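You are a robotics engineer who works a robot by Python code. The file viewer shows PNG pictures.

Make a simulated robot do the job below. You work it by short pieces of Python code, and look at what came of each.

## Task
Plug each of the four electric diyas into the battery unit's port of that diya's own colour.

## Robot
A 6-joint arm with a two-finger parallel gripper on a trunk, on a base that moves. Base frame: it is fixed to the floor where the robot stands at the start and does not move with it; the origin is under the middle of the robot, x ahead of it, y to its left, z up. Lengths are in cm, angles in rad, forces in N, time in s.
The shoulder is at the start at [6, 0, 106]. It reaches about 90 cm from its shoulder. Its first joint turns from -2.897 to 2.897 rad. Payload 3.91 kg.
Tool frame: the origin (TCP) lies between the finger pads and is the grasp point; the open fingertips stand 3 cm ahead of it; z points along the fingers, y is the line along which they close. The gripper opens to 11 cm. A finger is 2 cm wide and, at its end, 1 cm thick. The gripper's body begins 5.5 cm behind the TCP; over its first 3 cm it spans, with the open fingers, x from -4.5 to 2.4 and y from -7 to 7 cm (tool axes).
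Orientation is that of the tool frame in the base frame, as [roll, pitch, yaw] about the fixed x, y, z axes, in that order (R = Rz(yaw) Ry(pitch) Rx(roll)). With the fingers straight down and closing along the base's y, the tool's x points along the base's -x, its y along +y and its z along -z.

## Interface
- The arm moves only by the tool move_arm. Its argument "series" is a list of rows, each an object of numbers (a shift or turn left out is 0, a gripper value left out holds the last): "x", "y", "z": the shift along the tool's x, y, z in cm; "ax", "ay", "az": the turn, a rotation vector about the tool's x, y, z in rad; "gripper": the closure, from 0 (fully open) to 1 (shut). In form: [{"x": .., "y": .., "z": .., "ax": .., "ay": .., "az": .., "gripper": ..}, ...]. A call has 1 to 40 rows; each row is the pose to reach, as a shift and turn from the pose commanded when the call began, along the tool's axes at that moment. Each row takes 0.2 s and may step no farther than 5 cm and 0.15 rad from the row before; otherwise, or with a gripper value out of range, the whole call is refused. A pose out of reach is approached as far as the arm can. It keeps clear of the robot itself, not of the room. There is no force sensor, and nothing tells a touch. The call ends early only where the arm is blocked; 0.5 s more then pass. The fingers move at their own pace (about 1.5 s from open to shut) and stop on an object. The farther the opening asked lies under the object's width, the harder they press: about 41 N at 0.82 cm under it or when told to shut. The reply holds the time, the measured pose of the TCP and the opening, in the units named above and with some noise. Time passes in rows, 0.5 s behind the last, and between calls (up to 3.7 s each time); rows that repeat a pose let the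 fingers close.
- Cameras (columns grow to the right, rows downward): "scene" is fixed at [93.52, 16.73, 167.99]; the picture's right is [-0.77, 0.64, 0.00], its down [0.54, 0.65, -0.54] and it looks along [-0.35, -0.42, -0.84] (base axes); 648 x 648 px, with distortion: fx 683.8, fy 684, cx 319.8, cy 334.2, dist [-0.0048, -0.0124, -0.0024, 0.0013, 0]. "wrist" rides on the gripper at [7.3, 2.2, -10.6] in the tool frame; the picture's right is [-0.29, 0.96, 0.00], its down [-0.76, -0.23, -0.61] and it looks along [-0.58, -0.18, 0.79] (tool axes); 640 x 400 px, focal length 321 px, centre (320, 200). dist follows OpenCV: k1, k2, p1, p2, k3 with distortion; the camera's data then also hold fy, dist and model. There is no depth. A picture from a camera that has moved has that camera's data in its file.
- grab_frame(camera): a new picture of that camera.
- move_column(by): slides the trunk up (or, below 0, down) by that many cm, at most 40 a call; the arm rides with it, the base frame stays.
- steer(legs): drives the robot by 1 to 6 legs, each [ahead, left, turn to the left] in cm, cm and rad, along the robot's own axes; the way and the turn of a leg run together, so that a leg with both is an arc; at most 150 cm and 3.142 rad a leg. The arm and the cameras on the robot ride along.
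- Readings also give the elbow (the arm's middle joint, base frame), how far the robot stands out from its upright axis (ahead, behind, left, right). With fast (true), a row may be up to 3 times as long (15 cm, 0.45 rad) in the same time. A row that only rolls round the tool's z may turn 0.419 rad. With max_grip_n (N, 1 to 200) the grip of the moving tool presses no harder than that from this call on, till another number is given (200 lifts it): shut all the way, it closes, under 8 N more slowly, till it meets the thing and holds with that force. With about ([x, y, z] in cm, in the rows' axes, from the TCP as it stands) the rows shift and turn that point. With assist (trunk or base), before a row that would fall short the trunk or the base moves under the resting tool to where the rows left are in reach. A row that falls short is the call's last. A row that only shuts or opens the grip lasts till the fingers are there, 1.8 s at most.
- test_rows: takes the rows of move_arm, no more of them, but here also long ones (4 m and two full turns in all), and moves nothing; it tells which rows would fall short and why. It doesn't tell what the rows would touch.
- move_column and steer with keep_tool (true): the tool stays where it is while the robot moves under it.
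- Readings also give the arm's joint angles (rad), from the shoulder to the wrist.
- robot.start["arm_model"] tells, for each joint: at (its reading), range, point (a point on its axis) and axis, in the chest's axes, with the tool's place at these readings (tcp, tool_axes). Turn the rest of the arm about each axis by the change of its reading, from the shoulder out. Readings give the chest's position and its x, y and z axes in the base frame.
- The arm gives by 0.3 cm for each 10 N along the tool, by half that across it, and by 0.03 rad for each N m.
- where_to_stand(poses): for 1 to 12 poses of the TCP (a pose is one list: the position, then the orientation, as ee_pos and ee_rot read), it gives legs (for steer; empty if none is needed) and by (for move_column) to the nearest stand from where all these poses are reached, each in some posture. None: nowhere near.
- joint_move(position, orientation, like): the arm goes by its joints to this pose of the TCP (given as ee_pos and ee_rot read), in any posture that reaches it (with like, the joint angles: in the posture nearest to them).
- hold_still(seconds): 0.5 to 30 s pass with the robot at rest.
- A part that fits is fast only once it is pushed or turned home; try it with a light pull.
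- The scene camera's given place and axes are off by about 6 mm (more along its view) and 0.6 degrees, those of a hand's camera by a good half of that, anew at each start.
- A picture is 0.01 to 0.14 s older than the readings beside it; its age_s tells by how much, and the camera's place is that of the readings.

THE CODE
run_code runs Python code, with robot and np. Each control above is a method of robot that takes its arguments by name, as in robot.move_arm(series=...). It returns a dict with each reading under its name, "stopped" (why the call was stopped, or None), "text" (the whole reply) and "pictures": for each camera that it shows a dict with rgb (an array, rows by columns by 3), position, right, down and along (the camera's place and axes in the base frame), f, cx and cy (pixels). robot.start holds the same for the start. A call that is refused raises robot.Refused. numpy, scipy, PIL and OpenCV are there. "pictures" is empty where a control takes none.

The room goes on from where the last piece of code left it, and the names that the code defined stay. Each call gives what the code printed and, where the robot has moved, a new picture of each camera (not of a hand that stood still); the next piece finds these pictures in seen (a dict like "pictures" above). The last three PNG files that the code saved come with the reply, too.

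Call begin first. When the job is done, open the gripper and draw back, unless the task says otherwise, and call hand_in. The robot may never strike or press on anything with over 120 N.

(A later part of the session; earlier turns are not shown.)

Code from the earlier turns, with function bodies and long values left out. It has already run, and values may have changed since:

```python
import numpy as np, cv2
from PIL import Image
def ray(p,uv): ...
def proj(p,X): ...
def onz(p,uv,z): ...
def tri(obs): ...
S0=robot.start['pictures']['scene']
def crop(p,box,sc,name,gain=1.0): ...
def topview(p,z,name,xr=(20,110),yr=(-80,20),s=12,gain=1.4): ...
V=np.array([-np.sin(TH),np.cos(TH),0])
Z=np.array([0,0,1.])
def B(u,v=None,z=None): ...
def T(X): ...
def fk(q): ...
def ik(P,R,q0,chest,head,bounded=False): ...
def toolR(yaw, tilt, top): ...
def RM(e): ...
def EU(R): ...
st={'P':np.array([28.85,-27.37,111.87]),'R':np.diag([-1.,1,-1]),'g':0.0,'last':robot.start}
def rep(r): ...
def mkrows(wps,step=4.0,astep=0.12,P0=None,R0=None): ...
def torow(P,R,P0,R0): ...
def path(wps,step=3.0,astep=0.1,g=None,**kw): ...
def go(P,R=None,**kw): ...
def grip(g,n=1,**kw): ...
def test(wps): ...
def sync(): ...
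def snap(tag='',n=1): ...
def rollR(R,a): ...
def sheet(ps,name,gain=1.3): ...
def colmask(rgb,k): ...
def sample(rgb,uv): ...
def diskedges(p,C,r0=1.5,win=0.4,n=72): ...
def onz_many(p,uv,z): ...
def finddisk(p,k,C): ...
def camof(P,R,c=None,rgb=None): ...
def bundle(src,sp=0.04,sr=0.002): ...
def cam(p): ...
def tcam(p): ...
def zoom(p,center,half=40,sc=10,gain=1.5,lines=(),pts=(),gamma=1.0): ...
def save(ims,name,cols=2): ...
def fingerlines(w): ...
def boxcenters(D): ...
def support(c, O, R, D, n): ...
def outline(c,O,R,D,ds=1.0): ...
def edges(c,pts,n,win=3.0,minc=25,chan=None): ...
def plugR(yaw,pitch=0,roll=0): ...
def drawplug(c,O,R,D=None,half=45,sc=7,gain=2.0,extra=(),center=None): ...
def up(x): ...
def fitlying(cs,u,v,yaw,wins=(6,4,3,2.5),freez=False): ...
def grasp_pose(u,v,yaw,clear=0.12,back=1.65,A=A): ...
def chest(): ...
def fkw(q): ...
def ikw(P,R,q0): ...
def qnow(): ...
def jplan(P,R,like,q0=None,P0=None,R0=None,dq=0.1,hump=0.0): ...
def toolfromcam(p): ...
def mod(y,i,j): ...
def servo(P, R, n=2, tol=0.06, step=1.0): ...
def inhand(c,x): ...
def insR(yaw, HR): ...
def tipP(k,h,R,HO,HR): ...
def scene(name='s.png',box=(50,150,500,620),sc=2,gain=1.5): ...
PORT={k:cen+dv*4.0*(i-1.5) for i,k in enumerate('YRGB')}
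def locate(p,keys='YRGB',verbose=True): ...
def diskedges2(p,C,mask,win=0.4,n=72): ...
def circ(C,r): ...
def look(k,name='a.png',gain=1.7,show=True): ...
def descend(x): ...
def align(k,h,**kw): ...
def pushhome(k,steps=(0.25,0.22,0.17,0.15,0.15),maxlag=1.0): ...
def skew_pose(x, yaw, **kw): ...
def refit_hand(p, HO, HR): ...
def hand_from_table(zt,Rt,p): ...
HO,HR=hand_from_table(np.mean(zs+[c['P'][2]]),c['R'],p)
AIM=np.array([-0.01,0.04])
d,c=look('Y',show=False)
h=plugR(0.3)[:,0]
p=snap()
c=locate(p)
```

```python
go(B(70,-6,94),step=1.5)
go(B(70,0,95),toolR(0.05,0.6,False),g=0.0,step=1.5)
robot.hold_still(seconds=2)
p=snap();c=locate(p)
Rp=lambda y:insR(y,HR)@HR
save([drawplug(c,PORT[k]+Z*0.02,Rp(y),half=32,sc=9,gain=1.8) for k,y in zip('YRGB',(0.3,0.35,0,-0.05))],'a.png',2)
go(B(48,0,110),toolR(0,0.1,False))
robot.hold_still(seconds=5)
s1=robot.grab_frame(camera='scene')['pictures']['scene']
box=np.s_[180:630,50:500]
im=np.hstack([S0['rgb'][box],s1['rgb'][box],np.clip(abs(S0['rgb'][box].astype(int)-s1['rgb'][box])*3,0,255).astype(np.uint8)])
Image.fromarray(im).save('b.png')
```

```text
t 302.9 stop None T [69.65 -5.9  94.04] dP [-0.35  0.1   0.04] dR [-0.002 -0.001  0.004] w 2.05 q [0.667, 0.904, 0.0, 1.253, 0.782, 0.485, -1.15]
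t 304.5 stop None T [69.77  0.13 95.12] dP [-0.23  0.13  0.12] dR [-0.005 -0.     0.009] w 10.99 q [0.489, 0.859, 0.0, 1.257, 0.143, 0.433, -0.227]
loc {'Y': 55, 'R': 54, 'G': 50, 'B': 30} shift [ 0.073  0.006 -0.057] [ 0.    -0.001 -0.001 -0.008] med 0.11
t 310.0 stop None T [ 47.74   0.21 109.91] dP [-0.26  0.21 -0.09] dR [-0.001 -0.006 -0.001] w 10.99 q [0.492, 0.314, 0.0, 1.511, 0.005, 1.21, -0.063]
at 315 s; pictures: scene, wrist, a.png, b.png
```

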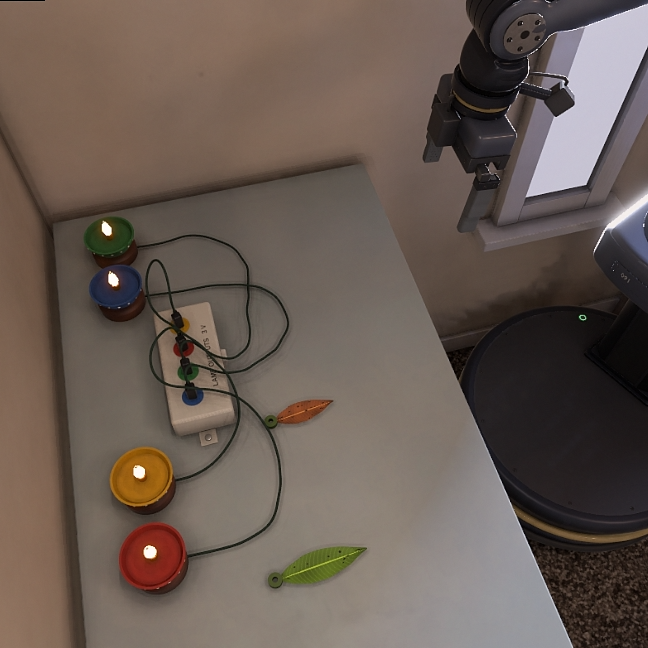

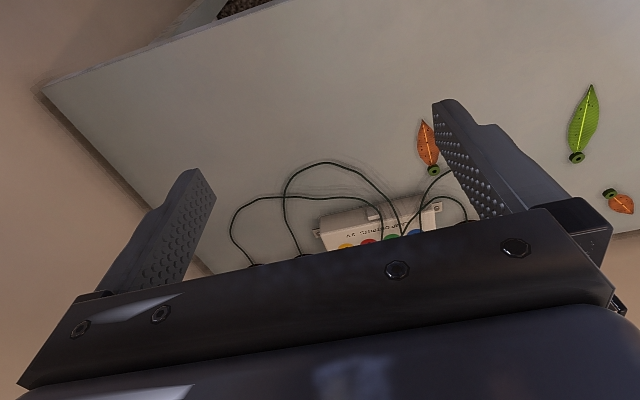

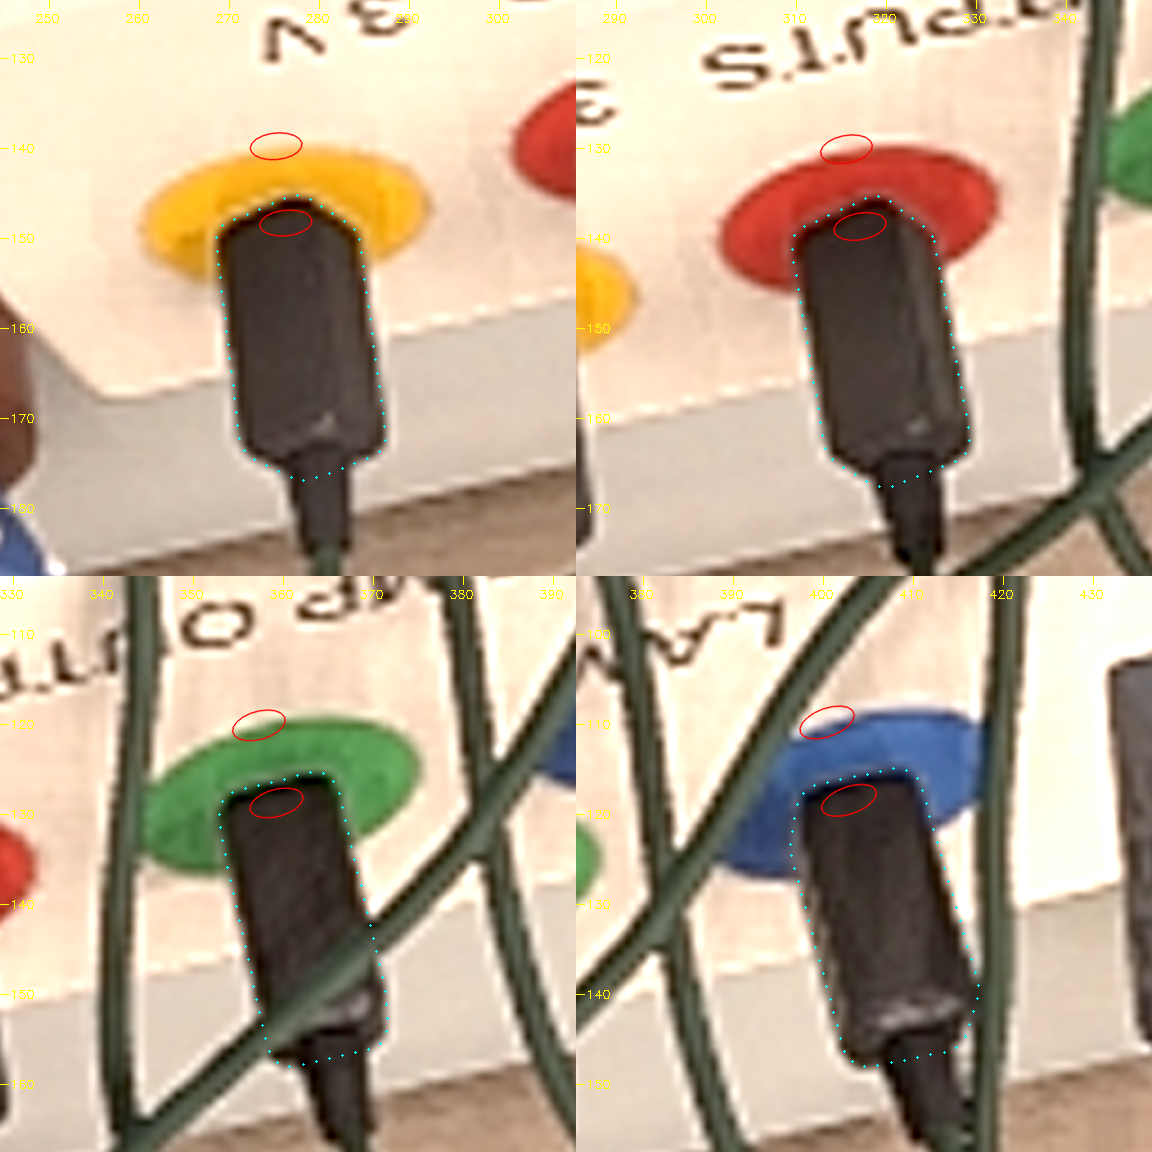

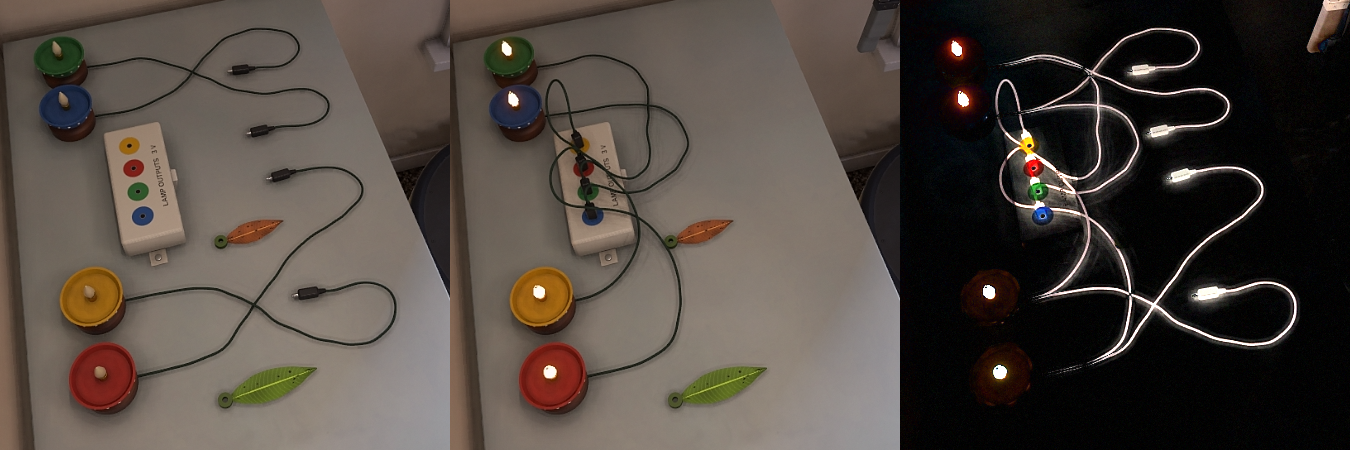

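Request:
hand_in()

```text
Handed in.
```

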